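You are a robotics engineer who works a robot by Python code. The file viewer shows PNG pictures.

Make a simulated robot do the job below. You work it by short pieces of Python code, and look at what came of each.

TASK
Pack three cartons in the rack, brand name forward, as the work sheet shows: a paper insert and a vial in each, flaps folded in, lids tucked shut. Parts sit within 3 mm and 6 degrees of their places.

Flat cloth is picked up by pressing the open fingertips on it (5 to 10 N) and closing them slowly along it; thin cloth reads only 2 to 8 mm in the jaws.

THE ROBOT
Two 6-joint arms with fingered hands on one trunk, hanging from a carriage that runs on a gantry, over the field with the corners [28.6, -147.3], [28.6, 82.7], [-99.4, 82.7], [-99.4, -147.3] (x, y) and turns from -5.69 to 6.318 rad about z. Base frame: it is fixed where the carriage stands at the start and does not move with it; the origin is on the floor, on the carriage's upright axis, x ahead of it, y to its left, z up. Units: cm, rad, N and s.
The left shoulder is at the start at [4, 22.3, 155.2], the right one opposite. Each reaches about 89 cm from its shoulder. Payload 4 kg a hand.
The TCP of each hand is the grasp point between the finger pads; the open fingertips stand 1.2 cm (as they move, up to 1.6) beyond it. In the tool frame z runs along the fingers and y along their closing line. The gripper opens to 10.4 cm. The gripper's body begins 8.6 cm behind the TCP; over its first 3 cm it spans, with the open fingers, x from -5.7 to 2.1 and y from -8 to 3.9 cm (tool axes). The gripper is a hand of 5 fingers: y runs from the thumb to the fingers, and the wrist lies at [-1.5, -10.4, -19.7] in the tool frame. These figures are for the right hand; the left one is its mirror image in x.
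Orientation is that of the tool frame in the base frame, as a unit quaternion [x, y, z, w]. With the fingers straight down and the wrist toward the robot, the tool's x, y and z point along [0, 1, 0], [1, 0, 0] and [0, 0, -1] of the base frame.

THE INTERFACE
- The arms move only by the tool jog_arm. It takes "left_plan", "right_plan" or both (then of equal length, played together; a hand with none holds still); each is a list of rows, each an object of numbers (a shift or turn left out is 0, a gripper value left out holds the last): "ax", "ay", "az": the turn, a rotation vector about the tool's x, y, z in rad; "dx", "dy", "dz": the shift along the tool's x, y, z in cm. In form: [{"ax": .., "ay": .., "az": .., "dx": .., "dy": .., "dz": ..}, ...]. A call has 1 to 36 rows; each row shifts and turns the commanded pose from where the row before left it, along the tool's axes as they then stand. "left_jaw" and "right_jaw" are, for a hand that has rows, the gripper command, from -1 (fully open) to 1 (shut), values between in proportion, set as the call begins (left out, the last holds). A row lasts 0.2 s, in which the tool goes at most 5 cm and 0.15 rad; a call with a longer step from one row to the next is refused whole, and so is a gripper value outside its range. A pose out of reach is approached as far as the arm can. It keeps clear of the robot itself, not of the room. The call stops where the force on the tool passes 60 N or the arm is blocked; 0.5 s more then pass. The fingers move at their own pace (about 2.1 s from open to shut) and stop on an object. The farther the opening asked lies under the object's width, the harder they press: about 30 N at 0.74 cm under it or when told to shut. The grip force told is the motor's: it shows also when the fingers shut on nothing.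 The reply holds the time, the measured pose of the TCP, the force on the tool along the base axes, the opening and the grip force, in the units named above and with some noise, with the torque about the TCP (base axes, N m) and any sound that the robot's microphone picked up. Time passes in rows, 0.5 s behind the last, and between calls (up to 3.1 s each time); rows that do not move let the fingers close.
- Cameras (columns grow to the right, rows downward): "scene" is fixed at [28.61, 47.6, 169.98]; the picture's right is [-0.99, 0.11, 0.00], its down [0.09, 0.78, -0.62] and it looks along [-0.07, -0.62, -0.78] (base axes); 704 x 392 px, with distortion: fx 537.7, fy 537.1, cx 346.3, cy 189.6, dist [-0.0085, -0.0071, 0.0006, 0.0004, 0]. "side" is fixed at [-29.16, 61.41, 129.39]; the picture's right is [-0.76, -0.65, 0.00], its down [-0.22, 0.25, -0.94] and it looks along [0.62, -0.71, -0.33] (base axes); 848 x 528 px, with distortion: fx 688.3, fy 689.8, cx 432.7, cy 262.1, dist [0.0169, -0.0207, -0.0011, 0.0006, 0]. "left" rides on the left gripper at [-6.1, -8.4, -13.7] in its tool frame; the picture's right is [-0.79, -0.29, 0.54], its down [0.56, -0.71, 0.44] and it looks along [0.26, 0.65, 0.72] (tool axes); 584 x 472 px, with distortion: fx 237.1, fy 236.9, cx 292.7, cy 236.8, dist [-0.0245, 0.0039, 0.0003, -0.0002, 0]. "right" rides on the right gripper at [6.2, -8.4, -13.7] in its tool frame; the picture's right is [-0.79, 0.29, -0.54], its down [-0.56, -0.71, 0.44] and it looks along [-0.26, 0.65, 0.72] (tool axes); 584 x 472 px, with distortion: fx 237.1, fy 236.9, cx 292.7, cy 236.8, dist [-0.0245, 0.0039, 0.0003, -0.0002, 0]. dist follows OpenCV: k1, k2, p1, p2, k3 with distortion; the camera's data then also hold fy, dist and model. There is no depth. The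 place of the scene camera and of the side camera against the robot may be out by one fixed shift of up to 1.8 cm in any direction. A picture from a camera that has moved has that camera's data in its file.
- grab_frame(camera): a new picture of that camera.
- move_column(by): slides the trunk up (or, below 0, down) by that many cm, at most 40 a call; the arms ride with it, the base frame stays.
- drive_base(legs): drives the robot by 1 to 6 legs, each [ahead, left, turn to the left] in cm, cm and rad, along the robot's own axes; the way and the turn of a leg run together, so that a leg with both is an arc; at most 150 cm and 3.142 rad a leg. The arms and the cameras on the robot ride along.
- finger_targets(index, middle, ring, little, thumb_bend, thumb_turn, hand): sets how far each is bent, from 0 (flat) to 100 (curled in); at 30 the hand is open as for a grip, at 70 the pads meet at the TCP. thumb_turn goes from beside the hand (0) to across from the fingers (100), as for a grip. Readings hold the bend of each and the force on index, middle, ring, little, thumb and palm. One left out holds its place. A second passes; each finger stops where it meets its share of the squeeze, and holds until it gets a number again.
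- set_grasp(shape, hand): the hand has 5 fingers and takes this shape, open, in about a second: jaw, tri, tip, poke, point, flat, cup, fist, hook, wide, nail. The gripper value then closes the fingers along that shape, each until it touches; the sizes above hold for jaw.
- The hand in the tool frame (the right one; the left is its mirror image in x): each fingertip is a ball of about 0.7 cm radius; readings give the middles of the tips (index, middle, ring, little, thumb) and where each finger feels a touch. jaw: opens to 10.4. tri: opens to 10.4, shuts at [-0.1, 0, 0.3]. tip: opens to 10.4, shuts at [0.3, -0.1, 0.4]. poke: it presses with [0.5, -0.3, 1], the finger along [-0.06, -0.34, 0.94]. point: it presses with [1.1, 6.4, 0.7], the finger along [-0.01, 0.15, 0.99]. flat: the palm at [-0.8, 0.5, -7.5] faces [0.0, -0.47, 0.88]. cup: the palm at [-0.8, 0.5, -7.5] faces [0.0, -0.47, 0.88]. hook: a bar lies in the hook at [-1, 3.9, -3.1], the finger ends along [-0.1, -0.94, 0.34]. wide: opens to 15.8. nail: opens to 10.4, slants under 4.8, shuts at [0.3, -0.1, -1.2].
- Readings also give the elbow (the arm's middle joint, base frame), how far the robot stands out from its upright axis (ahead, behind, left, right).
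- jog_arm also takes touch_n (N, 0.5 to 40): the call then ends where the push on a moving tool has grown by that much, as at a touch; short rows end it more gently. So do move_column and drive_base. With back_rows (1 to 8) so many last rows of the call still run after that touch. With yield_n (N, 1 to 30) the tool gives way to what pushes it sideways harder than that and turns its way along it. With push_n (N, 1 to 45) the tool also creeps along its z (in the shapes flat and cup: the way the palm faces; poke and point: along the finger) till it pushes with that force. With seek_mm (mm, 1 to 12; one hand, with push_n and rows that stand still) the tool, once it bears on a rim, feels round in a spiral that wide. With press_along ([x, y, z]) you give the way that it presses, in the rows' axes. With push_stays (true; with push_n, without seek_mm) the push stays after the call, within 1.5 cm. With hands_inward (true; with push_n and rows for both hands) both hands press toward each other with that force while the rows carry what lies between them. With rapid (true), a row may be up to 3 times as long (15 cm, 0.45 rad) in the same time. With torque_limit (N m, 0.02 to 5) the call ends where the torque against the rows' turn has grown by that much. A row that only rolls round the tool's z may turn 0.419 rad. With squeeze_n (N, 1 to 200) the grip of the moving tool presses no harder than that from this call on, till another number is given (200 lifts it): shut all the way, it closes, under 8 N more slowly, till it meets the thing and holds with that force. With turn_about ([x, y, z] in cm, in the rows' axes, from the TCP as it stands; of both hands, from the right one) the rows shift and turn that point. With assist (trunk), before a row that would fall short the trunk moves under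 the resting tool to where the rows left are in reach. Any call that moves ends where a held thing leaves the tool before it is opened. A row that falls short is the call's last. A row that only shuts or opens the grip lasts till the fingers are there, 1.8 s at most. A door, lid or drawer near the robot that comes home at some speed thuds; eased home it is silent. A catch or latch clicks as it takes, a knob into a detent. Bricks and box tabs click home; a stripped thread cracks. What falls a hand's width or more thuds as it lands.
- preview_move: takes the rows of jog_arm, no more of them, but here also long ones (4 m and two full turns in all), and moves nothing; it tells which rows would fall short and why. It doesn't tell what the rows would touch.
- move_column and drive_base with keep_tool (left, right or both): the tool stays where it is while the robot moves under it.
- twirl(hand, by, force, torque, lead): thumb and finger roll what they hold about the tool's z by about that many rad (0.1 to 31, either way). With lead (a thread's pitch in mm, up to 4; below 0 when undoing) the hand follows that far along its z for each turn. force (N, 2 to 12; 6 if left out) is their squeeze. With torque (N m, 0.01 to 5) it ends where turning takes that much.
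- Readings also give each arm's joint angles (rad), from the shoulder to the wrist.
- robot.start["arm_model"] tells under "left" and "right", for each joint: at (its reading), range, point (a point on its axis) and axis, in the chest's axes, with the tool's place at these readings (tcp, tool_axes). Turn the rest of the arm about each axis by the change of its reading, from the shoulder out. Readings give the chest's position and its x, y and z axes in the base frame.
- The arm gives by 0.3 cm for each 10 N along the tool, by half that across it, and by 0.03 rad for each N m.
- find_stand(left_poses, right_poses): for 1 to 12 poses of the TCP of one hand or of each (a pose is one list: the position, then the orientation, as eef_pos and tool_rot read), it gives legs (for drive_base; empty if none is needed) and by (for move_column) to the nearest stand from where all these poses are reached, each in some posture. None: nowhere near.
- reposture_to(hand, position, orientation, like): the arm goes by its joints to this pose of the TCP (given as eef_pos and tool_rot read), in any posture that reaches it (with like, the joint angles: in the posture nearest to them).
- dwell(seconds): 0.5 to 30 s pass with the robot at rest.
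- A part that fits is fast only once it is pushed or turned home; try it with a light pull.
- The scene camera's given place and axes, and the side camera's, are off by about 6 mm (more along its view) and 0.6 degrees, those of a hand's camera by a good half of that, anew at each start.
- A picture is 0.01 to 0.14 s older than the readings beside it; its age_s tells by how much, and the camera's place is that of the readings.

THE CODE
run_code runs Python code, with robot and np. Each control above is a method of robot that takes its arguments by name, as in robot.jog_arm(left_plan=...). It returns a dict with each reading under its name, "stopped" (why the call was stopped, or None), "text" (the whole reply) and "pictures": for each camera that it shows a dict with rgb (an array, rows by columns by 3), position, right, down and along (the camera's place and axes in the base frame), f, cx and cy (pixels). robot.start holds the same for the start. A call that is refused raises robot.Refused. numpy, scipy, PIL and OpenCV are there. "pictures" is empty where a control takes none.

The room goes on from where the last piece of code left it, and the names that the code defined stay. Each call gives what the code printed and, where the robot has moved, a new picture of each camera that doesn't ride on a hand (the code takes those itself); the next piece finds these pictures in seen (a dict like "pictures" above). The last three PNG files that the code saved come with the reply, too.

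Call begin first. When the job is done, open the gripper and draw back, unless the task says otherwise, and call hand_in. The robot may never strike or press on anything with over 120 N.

Request:
begin()

```text
The code runs in /workdir/runs/start0.
clock: 0.0
left_eef_pos: [38.05, 34.82, 108.29]
left_tool_rot: [0.708, 0.707, 0.0, 0.0]
left_ft_force: [-0.7, -0.2, 0.2]
left_wrist_torque: [-0.04, 0.02, 0.02]
left_finger_gap: 10.35
left_finger_force: 0.0
left_shape: jaw
left_bend: [30.0, 30.0, 30.0, 30.0, 30.0, 98.0]
left_finger forces: [0.1, 0.0, 0.0, 0.0, 0.0, 0.0]
left_fingertips: [[-1.09, 5.81, 0.34], [1.04, 5.92, 0.4], [3.11, 5.94, 0.09], [5.47, 5.56, -1.73], [0.02, -5.84, 0.23]]
left_joint angles: [-0.346, 0.396, 0.0, 2.138, 0.237, -1.122, 0.232]
left_elbow: [-3.87, 35.74, 124.22]
right_eef_pos: [50.75, -35.94, 108.53]
right_tool_rot: [0.708, 0.707, 0.0, 0.0]
right_ft_force: [0.3, 0.2, 0.7]
right_wrist_torque: [-0.02, -0.01, 0.0]
right_finger_gap: 10.37
right_finger_force: 0.1
right_shape: jaw
right_bend: [30.0, 30.0, 30.0, 30.0, 30.0, 98.0]
right_finger forces: [0.1, 0.1, 0.1, 0.0, 0.0, 0.0]
right_fingertips: [[1.03, 5.79, 0.28], [-1.01, 5.91, 0.48], [-3.1, 5.93, 0.04], [-5.45, 5.53, -1.84], [0.0, -5.85, 0.14]]
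right_joint angles: [0.075, 0.293, 0.0, 1.777, 0.264, -1.197, 0.063]
right_elbow: [9.29, -32.29, 122.52]
trunk travel left (down, up): [-72.5, 7.5]
robot x, y, heading: [0.17, -0.32, 0.001]
stands out: [58.3, 10.3, 42.4, 42.3]
chest position: [-0.05, -0.01, 155.29]
chest axes: [[1.0, 0.0, 0.0], [0.0, 1.0, 0.0], [0.0, 0.0, 1.0]]
at 0 s; pictures: scene, side
```

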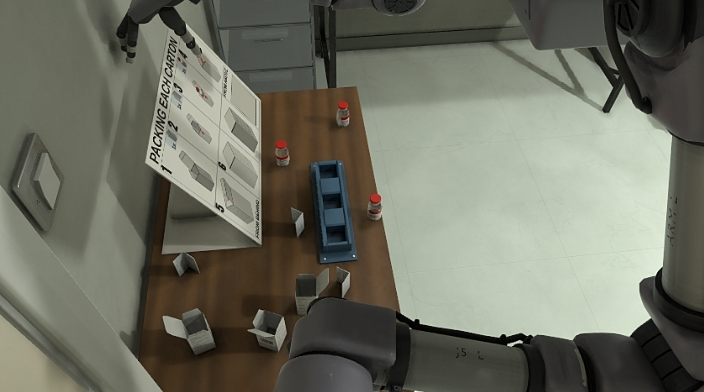

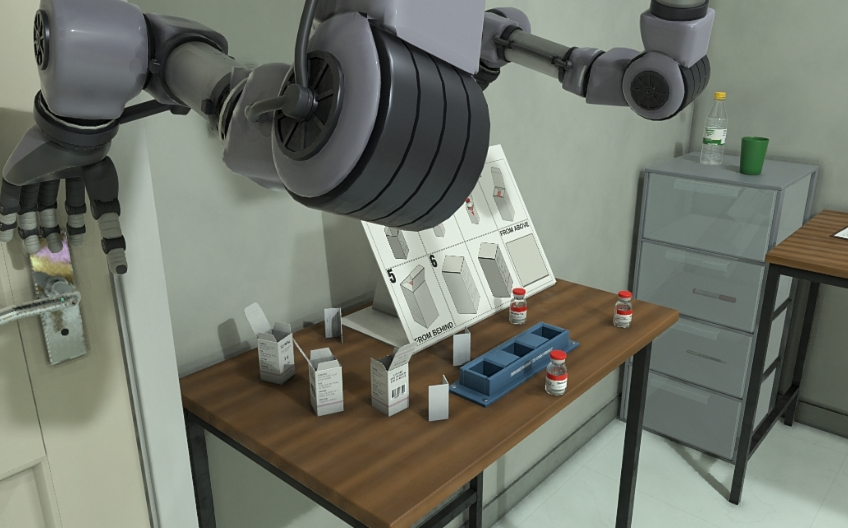

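```python
from PIL import Image
import cv2, json, time
print(robot.start.keys())
for k,v in robot.start.items():
    if k not in ('pictures','text'): print(k, v)
for k,v in robot.start['pictures'].items():
    print(k,{a:b for a,b in v.items() if a!='rgb'})
def save(p,name,s=1,crop=None):
    im=Image.fromarray(np.asarray(p['rgb'] if isinstance(p,dict) else p).astype(np.uint8))
    if crop: im=im.crop(crop)
    if s!=1: im=im.resize((int(im.width*s),int(im.height*s)),Image.LANCZOS)
    im.save(name)
r=robot.grab_frame(camera='left'); print(r.keys()); print(r['text'])
L=r['pictures']['left']; print({a:b for a,b in L.items() if a!='rgb'})
R=robot.grab_frame(camera='right')['pictures']['right']
save(L,'l.png',2); save(R,'r.png',2)
save(robot.start['pictures']['scene'],'s.png',3,(120,0,420,392))
```

```text
dict_keys(['stopped', 'text', 'clock', 'left_eef_pos', 'left_tool_rot', 'left_ft_force', 'left_wrist_torque', 'left_finger_gap', 'left_finger_force', 'left_shape', 'left_bend', 'left_finger forces', 'left_fingertips', 'left_joint angles', 'left_elbow', 'right_eef_pos', 'right_tool_rot', 'right_ft_force', 'right_wrist_torque', 'right_finger_gap', 'right_finger_force', 'right_shape', 'right_bend', 'right_finger forces', 'right_fingertips', 'right_joint angles', 'right_elbow', 'trunk travel left (down, up)', 'robot x, y, heading', 'stands out', 'chest position', 'chest axes', 'pictures', 'arm_model'])
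stopped None
clock 0.0
left_eef_pos [38.05, 34.82, 108.29]
left_tool_rot [0.708, 0.707, 0.0, 0.0]
left_ft_force [-0.7, -0.2, 0.2]
left_wrist_torque [-0.04, 0.02, 0.02]
left_finger_gap 10.35
left_finger_force 0.0
left_shape jaw
left_bend [30.0, 30.0, 30.0, 30.0, 30.0, 98.0]
left_finger forces [0.1, 0.0, 0.0, 0.0, 0.0, 0.0]
left_fingertips [[-1.09, 5.81, 0.34], [1.04, 5.92, 0.4], [3.11, 5.94, 0.09], [5.47, 5.56, -1.73], [0.02, -5.84, 0.23]]
left_joint angles [-0.346, 0.396, 0.0, 2.138, 0.237, -1.122, 0.232]
left_elbow [-3.87, 35.74, 124.22]
right_eef_pos [50.75, -35.94, 108.53]
right_tool_rot [0.708, 0.707, 0.0, 0.0]
right_ft_force [0.3, 0.2, 0.7]
right_wrist_torque [-0.02, -0.01, 0.0]
right_finger_gap 10.37
right_finger_force 0.1
right_shape jaw
right_bend [30.0, 30.0, 30.0, 30.0, 30.0, 98.0]
right_finger forces [0.1, 0.1, 0.1, 0.0, 0.0, 0.0]
right_fingertips [[1.03, 5.79, 0.28], [-1.01, 5.91, 0.48], [-3.1, 5.93, 0.04], [-5.45, 5.53, -1.84], [0.0, -5.85, 0.14]]
right_joint angles [0.075, 0.293, 0.0, 1.777, 0.264, -1.197, 0.063]
right_elbow [9.29, -32.29, 122.52]
trunk travel left (down, up) [-72.5, 7.5]
robot x, y, heading [0.17, -0.32, 0.001]
stands out [58.3, 10.3, 42.4, 42.3]
chest position [-0.05, -0.01, 155.29]
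chest axes [[1.0, 0.0, 0.0], [0.0, 1.0, 0.0], [0.0, 0.0, 1.0]]
arm_model {'left': {'at': [-0.34523, 0.39671, 0.0, 2.1382, 0.23719, -1.12172, 0.23265], 'range': [[-1.15192, 2.96706], [-0.40143, 2.56563], [0.0, 0.0], [0.03491, 2.51327], [-2.86234, 2.86234], [-2.00713, 2.00713], [-3.00197, 3.00197]], 'point': [[4.0, 15.24, 0.0], [4.0, 22.3, 0.0], [0.78, 26.29, -8.96], [-3.89, 35.59, -30.89], [6.34, 34.53, -31.87], [27.68, 36.26, -27.2], [30.99, 36.26, -31.59]], 'axis': [[0.0, -1.0, 0.0], [0.941, 0.0, -0.3384], [0.0, 0.0, 0.0], [-0.1307, -0.9224, -0.3635], [-0.9613, 0.2076, -0.181], [-0.184, -0.9731, -0.1386], [-0.6019, 0.0, 0.7986]], 'slides': [False, False, False, False, False, False, False], 'tcp': [38.13, 34.76, -46.92], 'tool_axes': [[0.0, 1.0, -0.0001], [1.0, 0.0, 0.0001], [0.0001, -0.0001, -1.0]]}, 'right': {'at': [0.07418, 0.29322, 0.0, 1.77622, 0.26407, -1.19695, 0.06318], 'range': [[-1.15192, 2.96706], [-0.40143, 2.56563], [0.0, 0.0], [0.03491, 2.51327], [-2.86234, 2.86234], [-2.00713, 2.00713], [-3.00197, 3.00197]], 'point': [[4.0, -15.23, 0.0], [4.0, -22.3, 0.0], [4.73, -25.28, -9.85], [9.46, -32.25, -32.63], [19.79, -32.52, -32.77], [40.31, -37.52, -26.91], [43.62, -37.53, -31.3]], 'axis': [[0.0, -1.0, 0.0], [-0.9972, 0.0, -0.0742], [0.0, 0.0, 0.0], [-0.0214, -0.9573, 0.2882], [0.9618, 0.059, 0.2674], [0.0506, -0.998, 0.0382], [0.6018, -0.0001, -0.7987]], 'slides': [False, False, False, False, False, False, False], 'tcp': [50.75, -36.03, -46.64], 'tool_axes': [[-0.0002, 1.0, -0.0003], [1.0, 0.0002, -0.0001], [-0.0001, -0.0003, -1.0]]}}
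scene {'position': array([ 28.61,  47.6 , 169.98]), 'right': array([-0.9936,  0.1127,  0.    ]), 'down': array([ 0.0881,  0.7767, -0.6237]), 'along': array([-0.0703, -0.6197, -0.7817]), 'f': 537.7, 'cx': 346.3, 'cy': 189.6, 'fy': 537.1, 'dist': array([-0.0085, -0.0071,  0.0006,  0.0004,  0.    ]), 'model': 'radial', 'age_s': 0.061}
right {'position': array([ 42.4 , -30.01, 122.24]), 'right': array([ 0.2883, -0.7877,  0.5444]), 'down': array([-0.7057, -0.559 , -0.4351]), 'along': array([ 0.6471, -0.2587, -0.7172]), 'f': 237.1, 'cx': 292.7, 'cy': 236.8, 'fy': 236.9, 'dist': array([-0.0245,  0.0039,  0.0003, -0.0002,  0.    ]), 'model': 'radial', 'age_s': 0.046}
left {'position': array([ 29.65,  28.57, 121.91]), 'right': array([-0.2887, -0.7882, -0.5435]), 'down': array([-0.7065,  0.5585, -0.4346]), 'along': array([ 0.6462,  0.2585, -0.7181]), 'f': 237.1, 'cx': 292.7, 'cy': 236.8, 'fy': 236.9, 'dist': array([-0.0245,  0.0039,  0.0003, -0.0002,  0.    ]), 'model': 'radial', 'age_s': 0.025}
side {'position': array([-29.16,  61.41, 129.39]), 'right': array([-0.7557, -0.6549,  0.    ]), 'down': array([-0.216 ,  0.2492, -0.9441]), 'along': array([ 0.6183, -0.7134, -0.3298]), 'f': 688.3, 'cx': 432.7, 'cy': 262.1, 'fy': 689.8, 'dist': array([ 0.0169, -0.0207, -0.0011,  0.0006,  0.    ]), 'model': 'radial', 'age_s': 0.076}
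dict_keys(['stopped', 'text', 'taken', 'pictures'])
taken
{'position': array([ 29.65,  28.57, 121.91]), 'right': array([-0.2887, -0.7882, -0.5435]), 'down': array([-0.7065,  0.5585, -0.4346]), 'along': array([ 0.6462,  0.2585, -0.7181]), 'f': 237.1, 'cx': 292.7, 'cy': 236.8, 'fy': 236.9, 'dist': array([-0.0245,  0.0039,  0.0003, -0.0002,  0.    ]), 'model': 'radial', 'age_s': 0.025}
at 0 s; pictures: l.png, r.png, s.png
```

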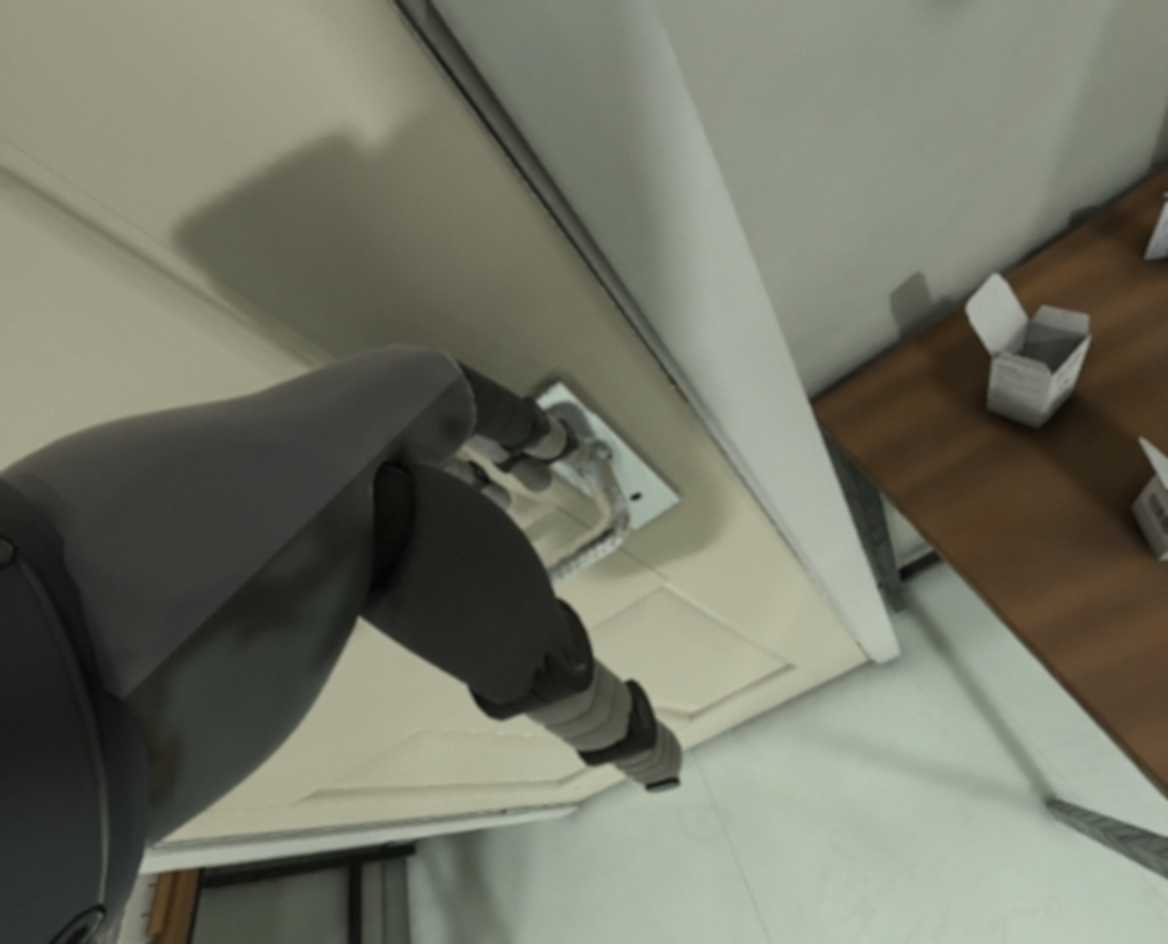

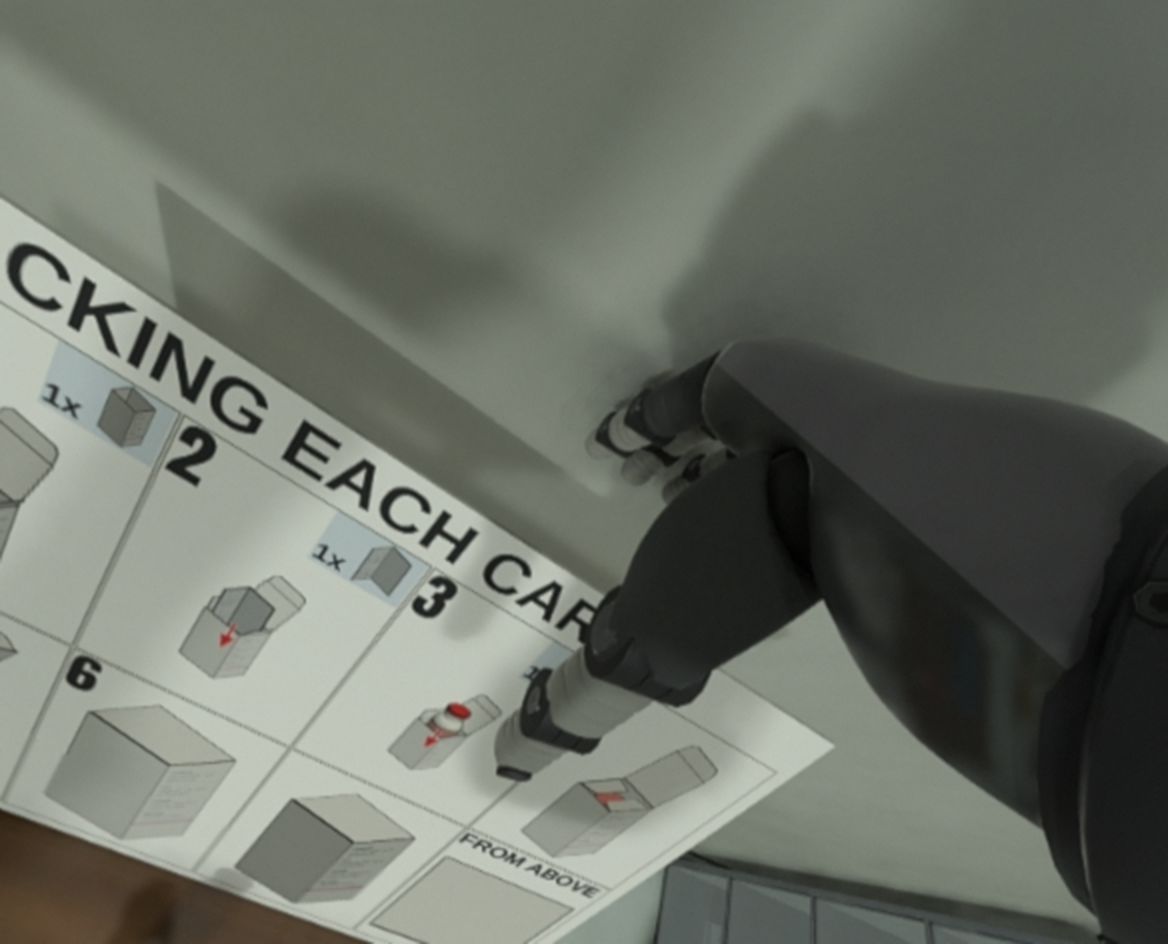

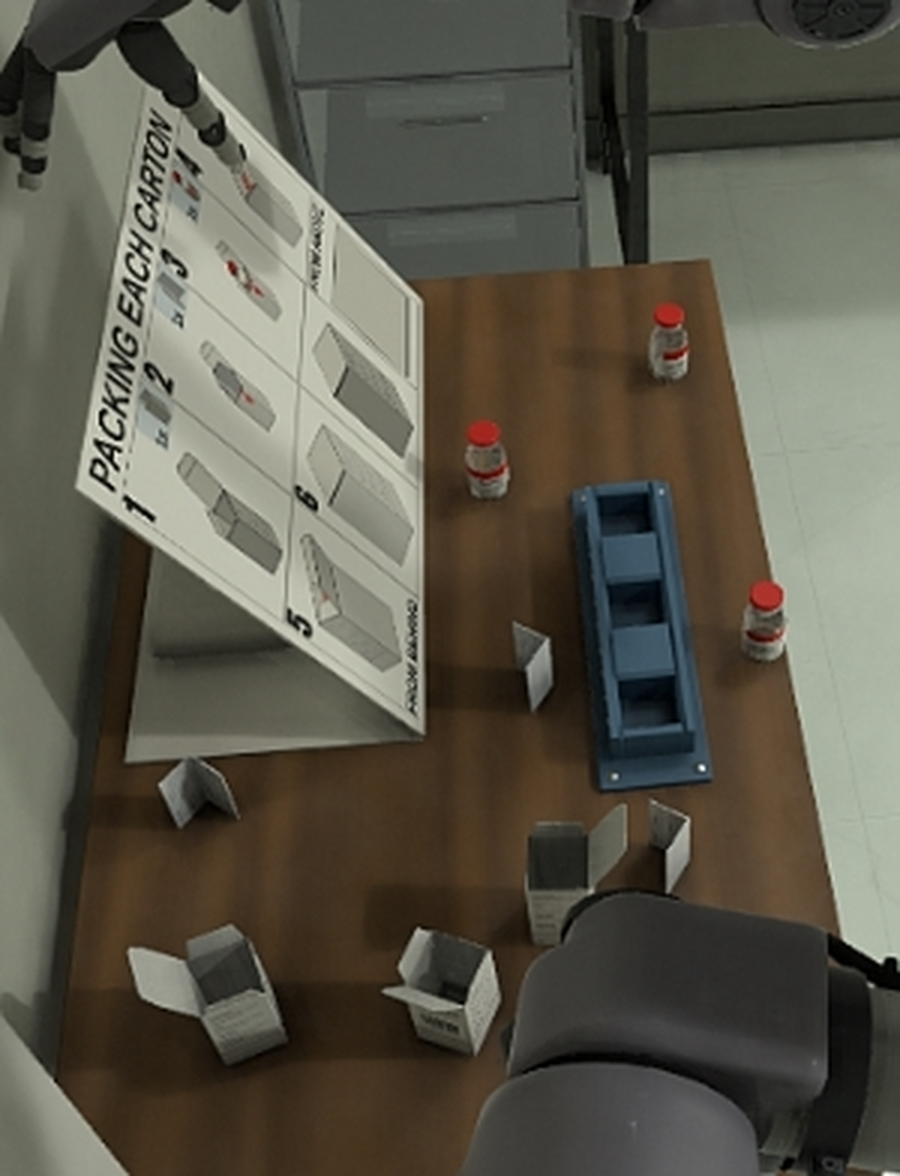

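```python
from scipy.spatial.transform import Rotation as Rot
np.set_printoptions(precision=2,suppress=True,linewidth=160)
def K_(p): return np.array([[p['f'],0,p['cx']],[0,p['fy'],p['cy']],[0,0,1.]])
def Rc_(p):
    M=np.array([p['right'],p['down'],p['along']],float).T
    U,_,Vt=np.linalg.svd(M); return U@Vt
def ray(p,uv):
    x=cv2.undistortPoints(np.array([[uv]],float),K_(p),np.array(p['dist'],float))[0,0]
    d=Rc_(p)@np.array([x[0],x[1],1.]); return np.array(p['position'],float),d/np.linalg.norm(d)
def proj(p,X):
    X=np.atleast_2d(np.array(X,float))
    Xc=(X-p['position'])@Rc_(p)
    uv,_=cv2.projectPoints(Xc,np.zeros(3),np.zeros(3),K_(p),np.array(p['dist'],float))
    return uv[:,0,:].squeeze()
def onz(p,uv,z):
    o,d=ray(p,uv); return o+d*(z-o[2])/d[2]
def tri(*obs):
    A=np.zeros((3,3));b=np.zeros(3);rs=[ray(p,uv) for p,uv in obs]
    for o,d in rs:
        M=np.eye(3)-np.outer(d,d);A+=M;b+=M@o
    X=np.linalg.solve(A,b)
    return X,[round(float(np.linalg.norm(np.cross(X-o,d))),2) for o,d in rs]
SC=robot.start['pictures']['scene']; SD=robot.start['pictures']['side']
for n,a,b in [('vial far',(343,104.5),(625,293.5)),('vial mid',(281,144),(518,291)),('vial near',(375.5,198),(558,354)),('table corner',(356.5,87),(680,312)),('rack corner',(357,259.5),(486,404)),('sheet corner',(261.5,245),(412,349))]:
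    print(n,tri((SC,a),(SD,b)))
save(SD,'d.png',3,(220,270,660,450))
save(SD,'d2.png',4,(350,130,580,360))
```

```text
vial far (array([ 18.85, -45.53,  84.39]), [0.06, 0.06])
vial mid (array([ 33.72, -34.41,  84.37]), [0.13, 0.13])
vial near (array([ 15.35, -17.32,  84.54]), [0.01, 0.01])
table corner (array([ 13.84, -59.03,  77.81]), [0.04, 0.04])
rack corner (array([20.29, -6.86, 79.12]), [0.08, 0.08])
sheet corner (array([ 38.8 , -11.89,  79.71]), [0.02, 0.02])
at 0 s; pictures: d.png, d2.png
```

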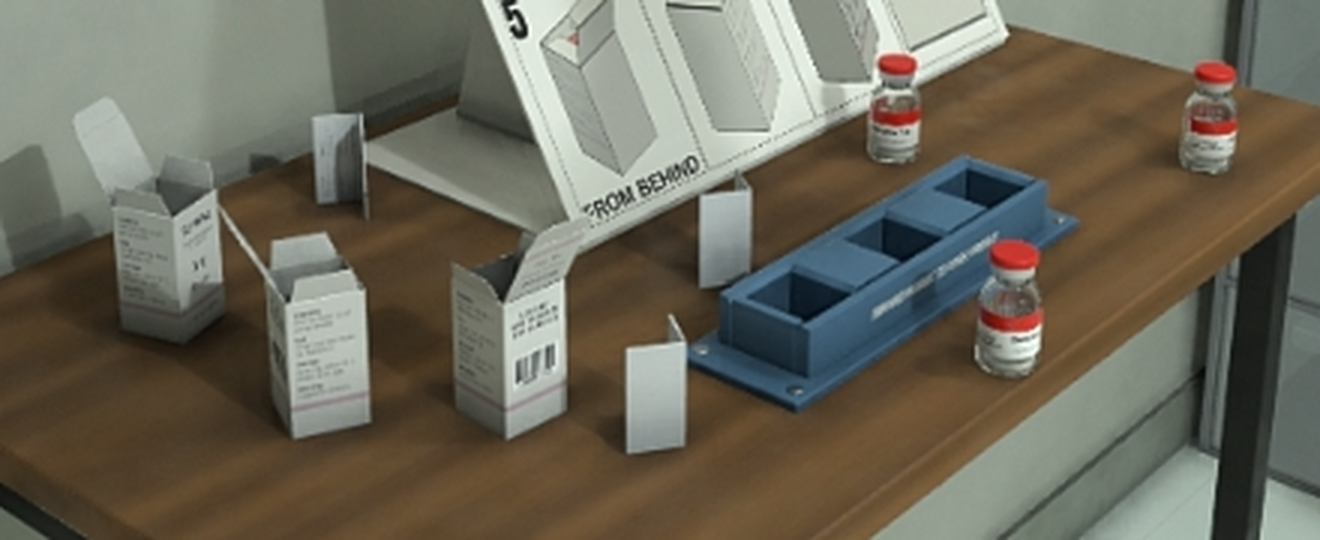

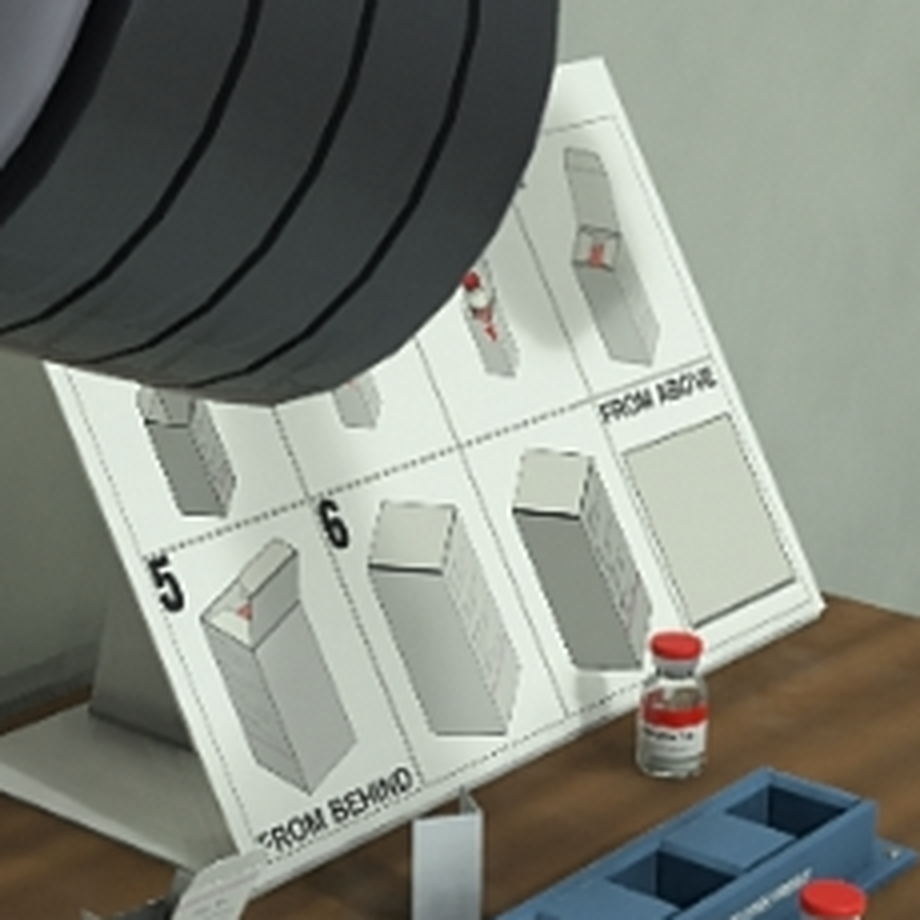

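```python
print(tri((SC,(187,25)),(SD,(500.5,145))))
for n,uv in [('tb back left',(138,365)),('tb back',(161,177)),('tb front',(399,312))]: print(n,onz(SC,uv,78))
for n,uv in [('tb back left',(180,378)),('tb fr left',(400,528))]: print(n,onz(SD,uv,78))
ST=dict(robot.start)
def upd(r):
    for k,v in r.items():
        if k not in('pictures','text'): ST[k]=v
    return r
def pose(h): return np.array(ST[h+'_eef_pos'],float),Rot.from_quat(ST[h+'_tool_rot'])
def cam(n): return robot.grab_frame(camera=n)['pictures'][n]
r=upd(robot.drive_base(legs=[[-20,0,0]])); print(r['text'])
L=cam('left');R=cam('right')
save(L,'l.png',2); save(R,'r.png',2)
```

```text
(array([ 49.86, -49.62, 106.09]), [0.44, 0.44])
tb back left [60.76  9.41 78.  ]
tb back [ 61.06 -33.58  78.  ]
tb front [13.91  4.62 78.  ]
tb back left [61.25 16.02 78.  ]
tb fr left [13.16 17.96 78.  ]
clock: 1.8
left_eef_pos: [18.27, 34.63, 108.27]
left_tool_rot: [0.708, 0.706, 0.0, 0.0]
left_ft_force: [0.7, -0.4, -0.5]
left_wrist_torque: [0.0, -0.03, 0.01]
left_finger_gap: 10.4
left_finger_force: 0.1
left_shape: jaw
left_bend: [30.0, 30.0, 30.0, 30.0, 30.0, 98.0]
left_finger forces: [0.1, 0.1, 0.1, 0.0, 0.0, 0.0]
left_fingertips: [[-1.09, 5.81, 0.34], [1.04, 5.92, 0.4], [3.11, 5.94, 0.09], [5.47, 5.56, -1.73], [0.02, -5.84, 0.23]]
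left_joint angles: [-0.346, 0.396, 0.0, 2.138, 0.237, -1.122, 0.232]
left_elbow: [-23.6, 35.32, 124.22]
right_eef_pos: [30.97, -36.1, 108.59]
right_tool_rot: [0.708, 0.706, 0.0, 0.0]
right_ft_force: [-0.5, 0.2, 0.6]
right_wrist_torque: [-0.02, 0.0, -0.02]
right_finger_gap: 10.36
right_finger_force: 0.1
right_shape: jaw
right_bend: [30.0, 30.0, 30.0, 30.0, 30.0, 98.0]
right_finger forces: [0.1, 0.1, 0.1, 0.1, 0.0, 0.0]
right_fingertips: [[1.03, 5.79, 0.28], [-1.01, 5.91, 0.48], [-3.1, 5.93, 0.04], [-5.45, 5.53, -1.84], [0.0, -5.85, 0.14]]
right_joint angles: [0.075, 0.293, 0.0, 1.777, 0.264, -1.197, 0.063]
right_elbow: [-10.32, -32.43, 122.88]
trunk travel left (down, up): [-72.5, 7.5]
robot x, y, heading: [-19.72, 0.17, -0.002]
stands out: [58.3, 10.3, 42.4, 42.3]
chest position: [-19.78, -0.0, 155.24]
chest axes: [[1.0, -0.0019, -0.0001], [0.0019, 1.0, 0.0], [0.0001, 0.0, 1.0]]
at 2 s; pictures: scene, side, l.png, r.png
```

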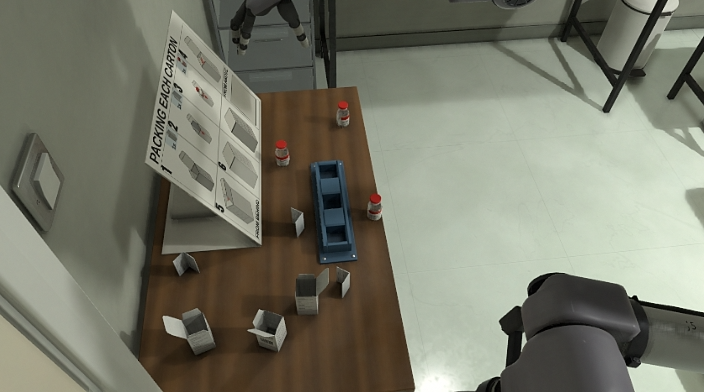

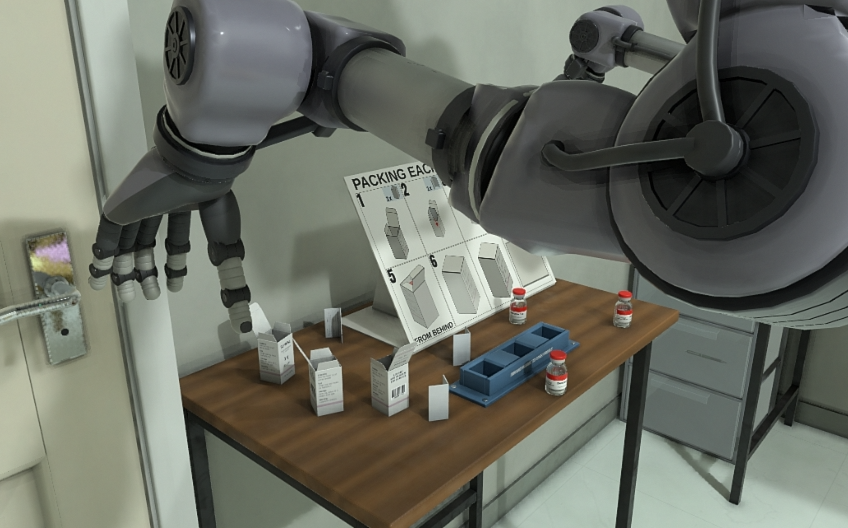

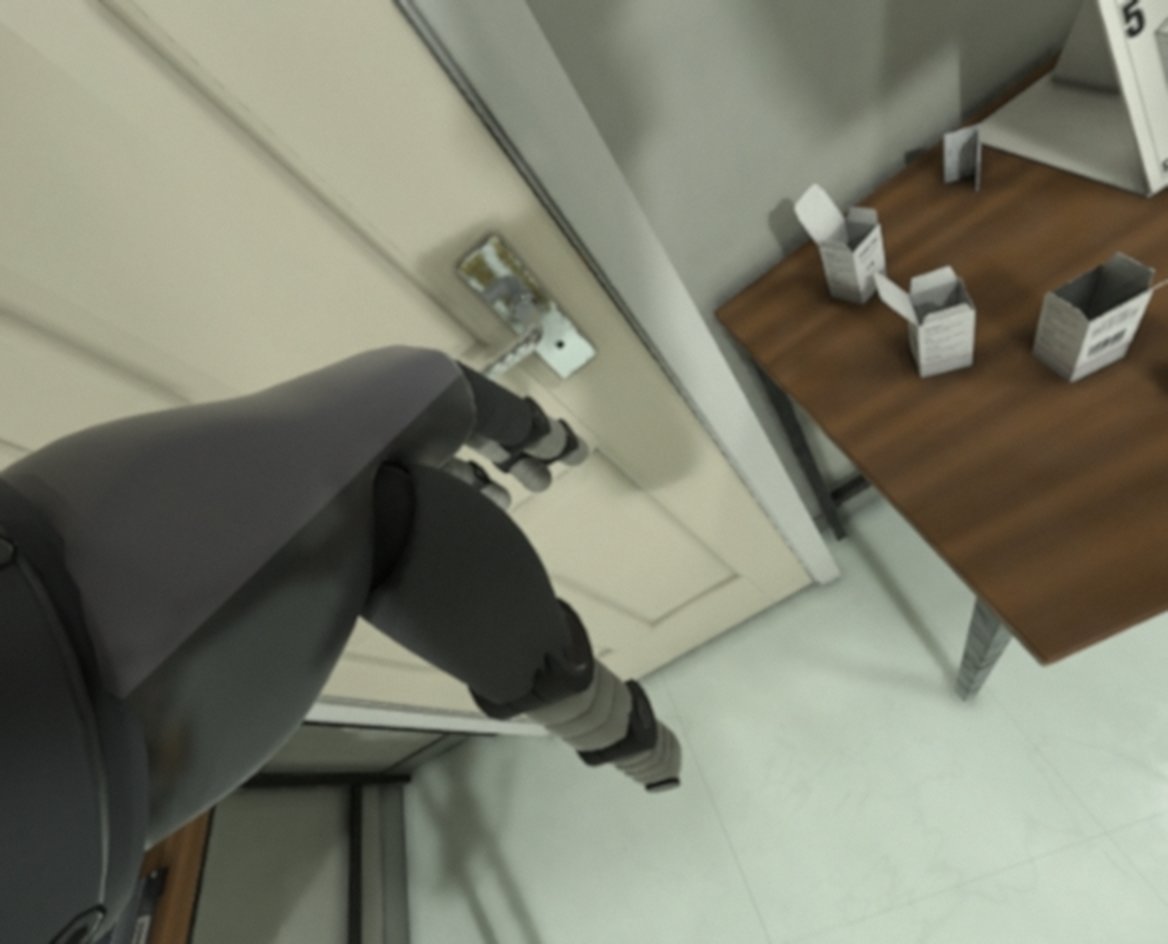

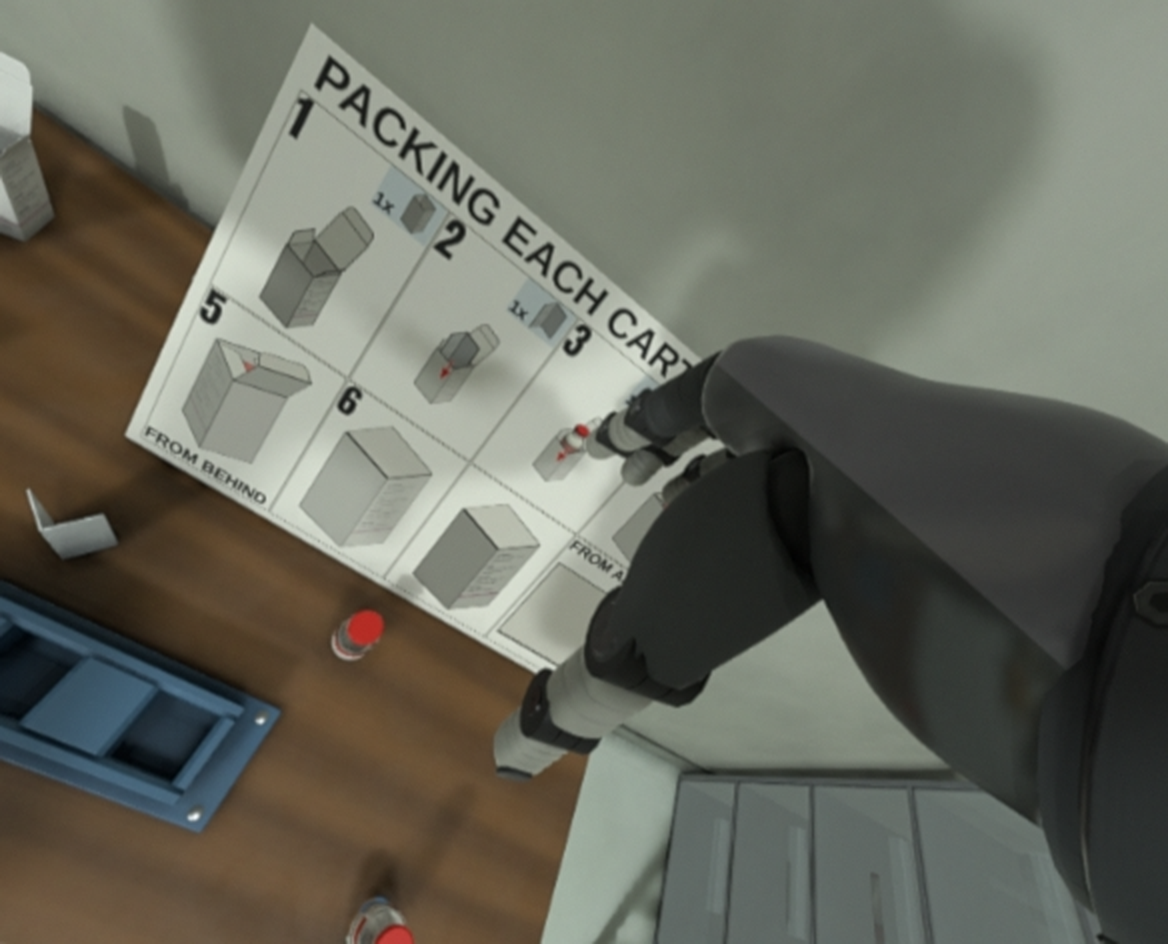

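```python
from scipy.optimize import least_squares
AM=robot.start['arm_model']
def fk(h,q,chest=None,axes=None):
    m=AM[h]; Rm=np.eye(3); t=np.zeros(3); pts=[]
    for i in range(7):
        a=np.array(m['axis'][i],float); p=np.array(m['point'][i],float)
        pts.append(Rm@p+t)
        if np.linalg.norm(a)<.5: continue
        Ri=Rot.from_rotvec(a/np.linalg.norm(a)*(q[i]-m['at'][i])).as_matrix()
        t=t+Rm@(p-Ri@p); Rm=Rm@Ri
    P=Rm@np.array(m['tcp'])+t; T=Rm@np.array(m['tool_axes'],float).T
    C=np.array(ST['chest position'] if chest is None else chest,float); A=np.array(ST['chest axes'] if axes is None else axes,float).T
    return A@P+C,Rot.from_matrix(A@T),np.array(pts)@A.T+C
def ik(h,P,Rr,q0=None,chest=None,axes=None):
    q0=np.array(ST[h+'_joint angles'] if q0 is None else q0,float); idx=[0,1,3,4,5,6]
    rg=np.array(AM[h]['range'])[idx]
    def f(x):
        q=np.zeros(7);q[idx]=x;p,r,_=fk(h,q,chest,axes)
        return np.r_[p-P,20*(r*Rr.inv()).as_rotvec()]
    s=least_squares(f,np.clip(q0[idx],rg[:,0]+1e-3,rg[:,1]-1e-3),bounds=(rg[:,0],rg[:,1]))
    q=np.zeros(7);q[idx]=s.x;return q,float(np.linalg.norm(s.fun))
for h in('left','right'):
    p,r_,pts=fk(h,ST[h+'_joint angles']);print(p,ST[h+'_eef_pos'],r_.as_quat());print(pts)
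def mkrows(p0,r0,wps,step=3.0,astep=0.12,n=None):
    rows=[]
    for (p1,r1) in wps:
        p1=np.array(p1,float); r1=r0 if r1 is None else r1
        rv=(r0.inv()*r1).as_rotvec()
        k=n or max(1,int(np.ceil(max(np.linalg.norm(p1-p0)/step,np.linalg.norm(rv)/astep)-1e-6)))
        for i in range(k):
            rc=r0*Rot.from_rotvec(rv*i/k); d=rc.inv().apply((p1-p0)/k); a=rv/k
            rows.append(dict(dx=d[0],dy=d[1],dz=d[2],ax=a[0],ay=a[1],az=a[2]))
        p0,r0=p1,r1
    return [{k:float(v) for k,v in x.items()} for x in rows]
def brief(r,h):
    p,q=pose(h)
    print(h,'t',r.get('clock'),'pos',p,'F',ST[h+'_ft_force'],'gap',ST[h+'_finger_gap'],'gf',ST[h+'_finger_force'],'ff',ST[h+'_finger forces'],'STOP:' if r['stopped'] else '',r['stopped'] or '')
    known=set(robot.start.keys())
    for l in r['text'].split('\n'):
        if l.split(':')[0] not in known and l.strip(): print('   >',l)
def path(h,wps,jaw=None,step=3.0,astep=0.12,hold=0,quiet=False,**kw):
    p0,r0=pose(h); rows=mkrows(p0,r0,wps,step,astep)+[dict(dx=0.)]*hold
    while rows:
        a=dict(kw); a[h+'_plan']=rows[:36]; rows=rows[36:]
        if jaw is not None: a[h+'_jaw']=float(jaw)
        r=upd(robot.jog_arm(**a))
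        if r['stopped']: break
    if not quiet or r['stopped']: brief(r,h)
    return r
def go(h,P,Rr=None,**kw): return path(h,[(P,Rr)],**kw)
def rel(h,d,**kw): return go(h,pose(h)[0]+np.array(d,float),None,**kw)
def prev(h,wps):
    p0,r0=pose(h); rows=mkrows(p0,r0,wps,step=8,astep=.3)
    print(robot.preview_move(**{h+'_plan':rows})['text'])
R0=Rot.from_quat([2**-.5,2**-.5,0,0])
def RZ(d): return Rot.from_euler('z',d,degrees=True)
def RY(d): return Rot.from_euler('y',d,degrees=True)
def RX(d): return Rot.from_euler('x',d,degrees=True)
def view(p,along=None,up=(0,0,1),f=500,size=(900,700),at=None):
    # virtual pinhole view from same position
    if at is not None: along=np.array(at,float)-p['position']
    a=np.array(along,float);a/=np.linalg.norm(a); rt=np.cross(a,up);rt/=np.linalg.norm(rt);dn=np.cross(a,rt)
    W,H=size;u,v=np.meshgrid(np.arange(W),np.arange(H))
    D=a+((u-W/2)/f)[...,None]*rt+((v-H/2)/f)[...,None]*dn
    Xc=D.reshape(-1,3)@Rc_(p); bad=Xc[:,2]<=0.05; Xc[bad,2]=1
    x=Xc[:,0]/Xc[:,2];y=Xc[:,1]/Xc[:,2];r2=x*x+y*y;k1,k2,p1,p2,k3=p['dist']
    g=1+k1*r2+k2*r2*r2
    mu=p['f']*(x*g+2*p1*x*y+p2*(r2+2*x*x))+p['cx'];mv=p['fy']*(y*g+p1*(r2+2*y*y)+2*p2*x*y)+p['cy'];mu[bad]=-9
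    im=cv2.remap(np.asarray(p['rgb']).astype(np.uint8),mu.reshape(H,W).astype(np.float32),mv.reshape(H,W).astype(np.float32),cv2.INTER_CUBIC)
    return dict(rgb=im,position=np.array(p['position'],float),right=rt,down=dn,along=a,f=f,fy=f,cx=W/2,cy=H/2,dist=np.zeros(5))
r=go('right',[34,-38,100],R0)
R=cam('right');save(view(R,at=[45,-27,91],f=650,size=(1100,900)),'r.png')
```

```text
[ 18.36  34.68 108.27] [18.27, 34.63, 108.27] [ 0.71  0.71 -0.   -0.  ]
[[-15.75  15.23 155.24]
 [-15.74  22.29 155.24]
 [-18.96  26.28 146.28]
 [-23.63  35.57 124.35]
 [-13.41  34.5  123.36]
 [  7.94  36.2  128.01]
 [ 11.25  36.19 123.61]]
[ 30.95 -36.11 108.66] [30.97, -36.1, 108.59] [0.71 0.71 0.   0.  ]
[[-15.81 -15.24 155.24]
 [-15.82 -22.31 155.24]
 [-15.09 -25.29 145.39]
 [-10.36 -32.26 122.61]
 [ -0.03 -32.55 122.49]
 [ 20.48 -37.58 128.38]
 [ 23.79 -37.6  123.99]]
right t 3.6 pos [ 33.8  -38.1  100.14] F [-0.8, -0.2, -0.9] gap 10.36 gf 0.0 ff [0.0, 0.0, 0.1, 0.1, 0.0, 0.1]  
   > right joints allow a turn about the tool's z of: [2.094, -1.396]
at 4 s; pictures: scene, side, r.png
```

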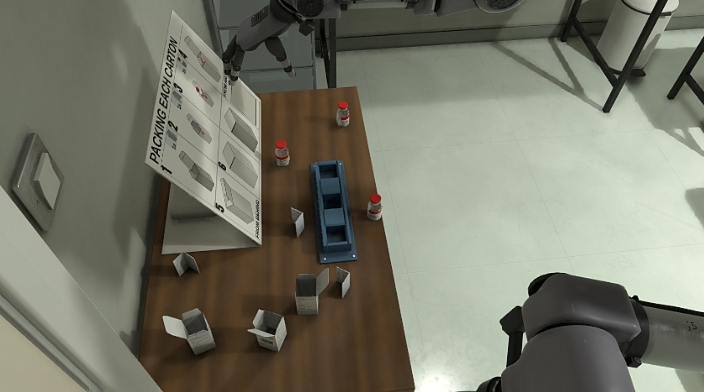

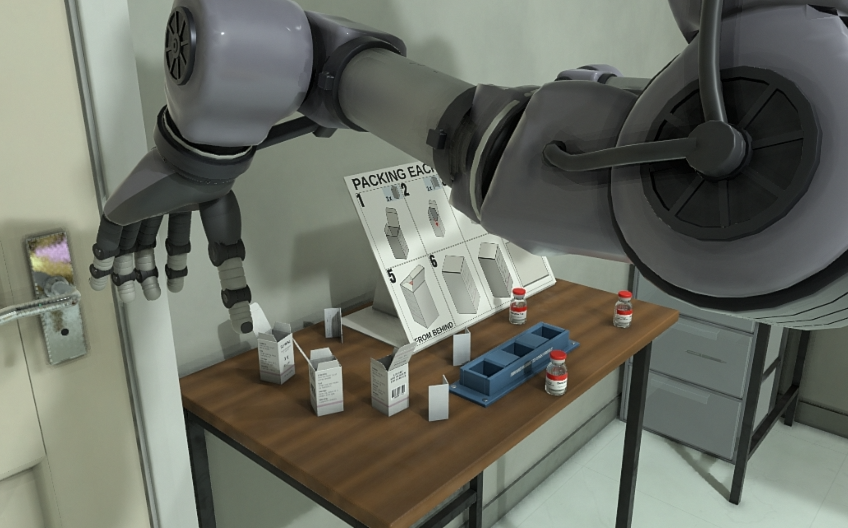

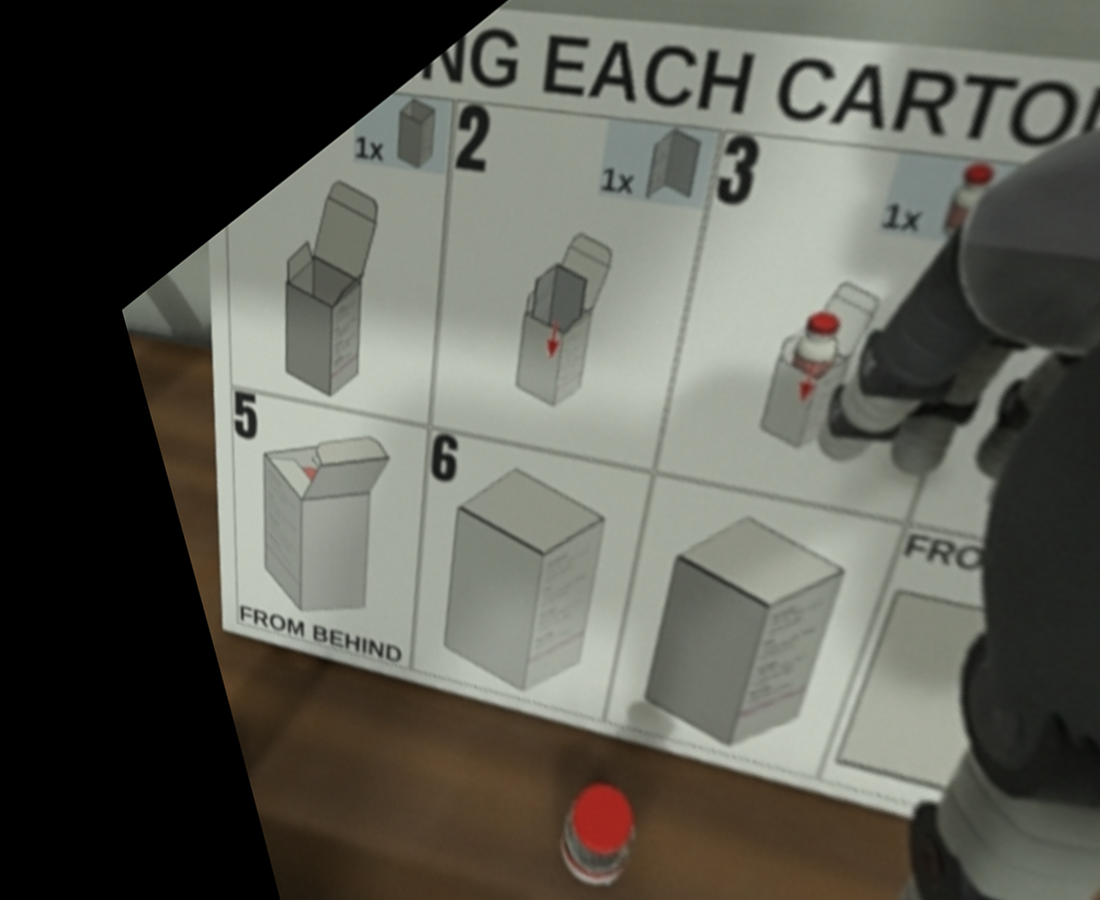

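```python
SC2=seen['scene'];SD2=seen['side']
TL=tri((SC,(145.5,162)),(SD,(344,176.5)));print(TL)
TR=tri((SC,(172.5,9.5)),(SD,(500.5,145)));print(TR)
BR=tri((SC,(261.5,99)),(SD,(556,281)));print(BR)
print(tri((SC,(163,253.5)),(SD,(341,320))))
BL=np.array([38.8,-11.89,79.71]);TL=TL[0];TR=TR[0];BR=BR[0]
def planeview(p,O,ex,ey,w,h,s):
    u,v=np.meshgrid(np.arange(int(w*s))/s,np.arange(int(h*s))/s)
    X=np.array(O)+u[...,None]*np.array(ex)+v[...,None]*np.array(ey)
    Xc=(X.reshape(-1,3)-p['position'])@Rc_(p); bad=Xc[:,2]<=0.05; Xc[bad,2]=1
    x=Xc[:,0]/Xc[:,2];y=Xc[:,1]/Xc[:,2];r2=x*x+y*y;k1,k2,p1,p2,k3=p['dist']
    g=1+k1*r2+k2*r2*r2
    mu=p['f']*(x*g+2*p1*x*y+p2*(r2+2*x*x))+p['cx'];mv=p['fy']*(y*g+p1*(r2+2*y*y)+2*p2*x*y)+p['cy'];mu[bad]=-9
    return cv2.remap(np.asarray(p['rgb']).astype(np.uint8),mu.reshape(u.shape).astype(np.float32),mv.reshape(u.shape).astype(np.float32),cv2.INTER_CUBIC)
ex=(TR-TL)/np.linalg.norm(TR-TL);ey=(BL-TL)/np.linalg.norm(BL-TL);print(ex,ey,np.linalg.norm(TR-TL),np.linalg.norm(BL-TL))
save(planeview(R,TL-ex*2-ey*2,ex,ey,46,34,25),'r.png')
```

```text
(array([ 54.16, -12.71, 105.53]), [0.04, 0.04])
(array([ 53.84, -56.06, 105.2 ]), [0.17, 0.17])
(array([ 38.33, -55.42,  79.11]), [0.19, 0.19])
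(array([ 58.38, -13.57,  78.25]), [0.51, 0.51])
[-0.01 -1.   -0.01] [-0.51  0.03 -0.86] 43.35937304437495 30.05205512377717
at 4 s; pictures: r.png
```

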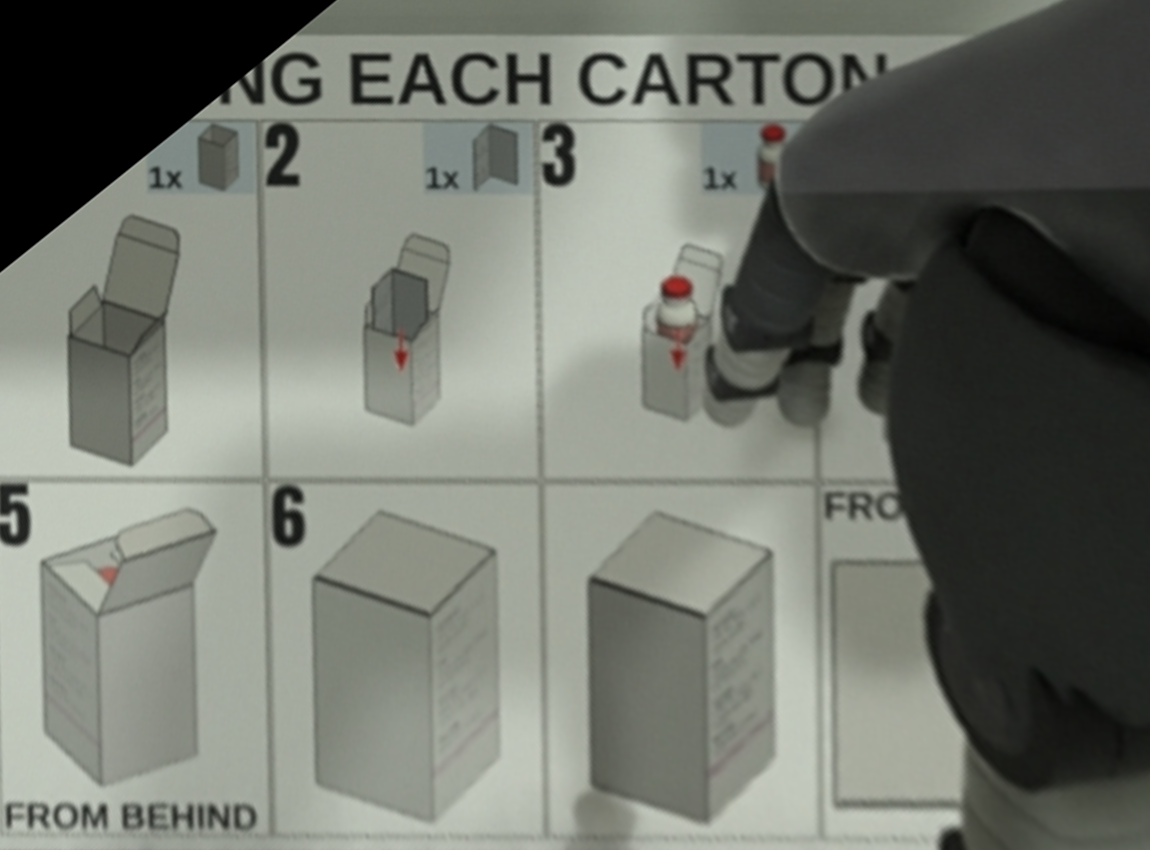

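```python
r=go('right',[37,-36,99],R0)
Rt=RY(15)*R0
prev('right',[([37,-36,95],Rt)])
r=go('right',[37,-36,95.5],Rt)
R=cam('right');print(R['position']);save(planeview(R,TL+ex*0+ey*2,ex,ey,32,28,38),'r.png')
r=go('right',[37,-55,97],Rt)
R2=cam('right');save(planeview(R2,TL+ex*18+ey*2,ex,ey,27,28,38),'r2.png')
```

```text
right t 4.4 pos [ 37.   -35.9   98.94] F [0.1, 0.0, 0.5] gap 10.36 gf 0.0 ff [0.1, 0.0, 0.1, 0.0, 0.0, 0.1]  
   > right joints allow a turn about the tool's z of: [1.745, -1.047]
every row is in reach
right fingertips at the last pose, as now bent (base frame): [[42.7, -34.9, 93.1], [42.8, -37.0, 93.0], [42.9, -39.1, 93.4], [42.9, -41.5, 95.2], [31.4, -36.0, 96.2]]
right t 5.5 pos [ 36.96 -36.02  95.41] F [-0.7, 0.2, 0.8] gap 10.37 gf 0.1 ff [0.0, 0.0, 0.1, 0.0, 0.0, 0.0]  
   > right joints allow a turn about the tool's z of: [1.047, -0.524]
[ 32.47 -29.84 110.86]
right t 7.1 pos [ 37.09 -47.59  96.55] F [0.1, -0.5, 0.4] gap 10.37 gf 0.0 ff [0.0, 0.0, 0.0, 0.1, 0.0, 0.0]  
   > right hand out of reach, approached as far as the arm can: row 5 (row 5: the arm is stretched; short by 2.0 cm and 0.0 rad)
   > right joints allow a turn about the tool's z of: [0.0, 0.0]
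at 7 s; pictures: scene, side, r.png, r2.png
```

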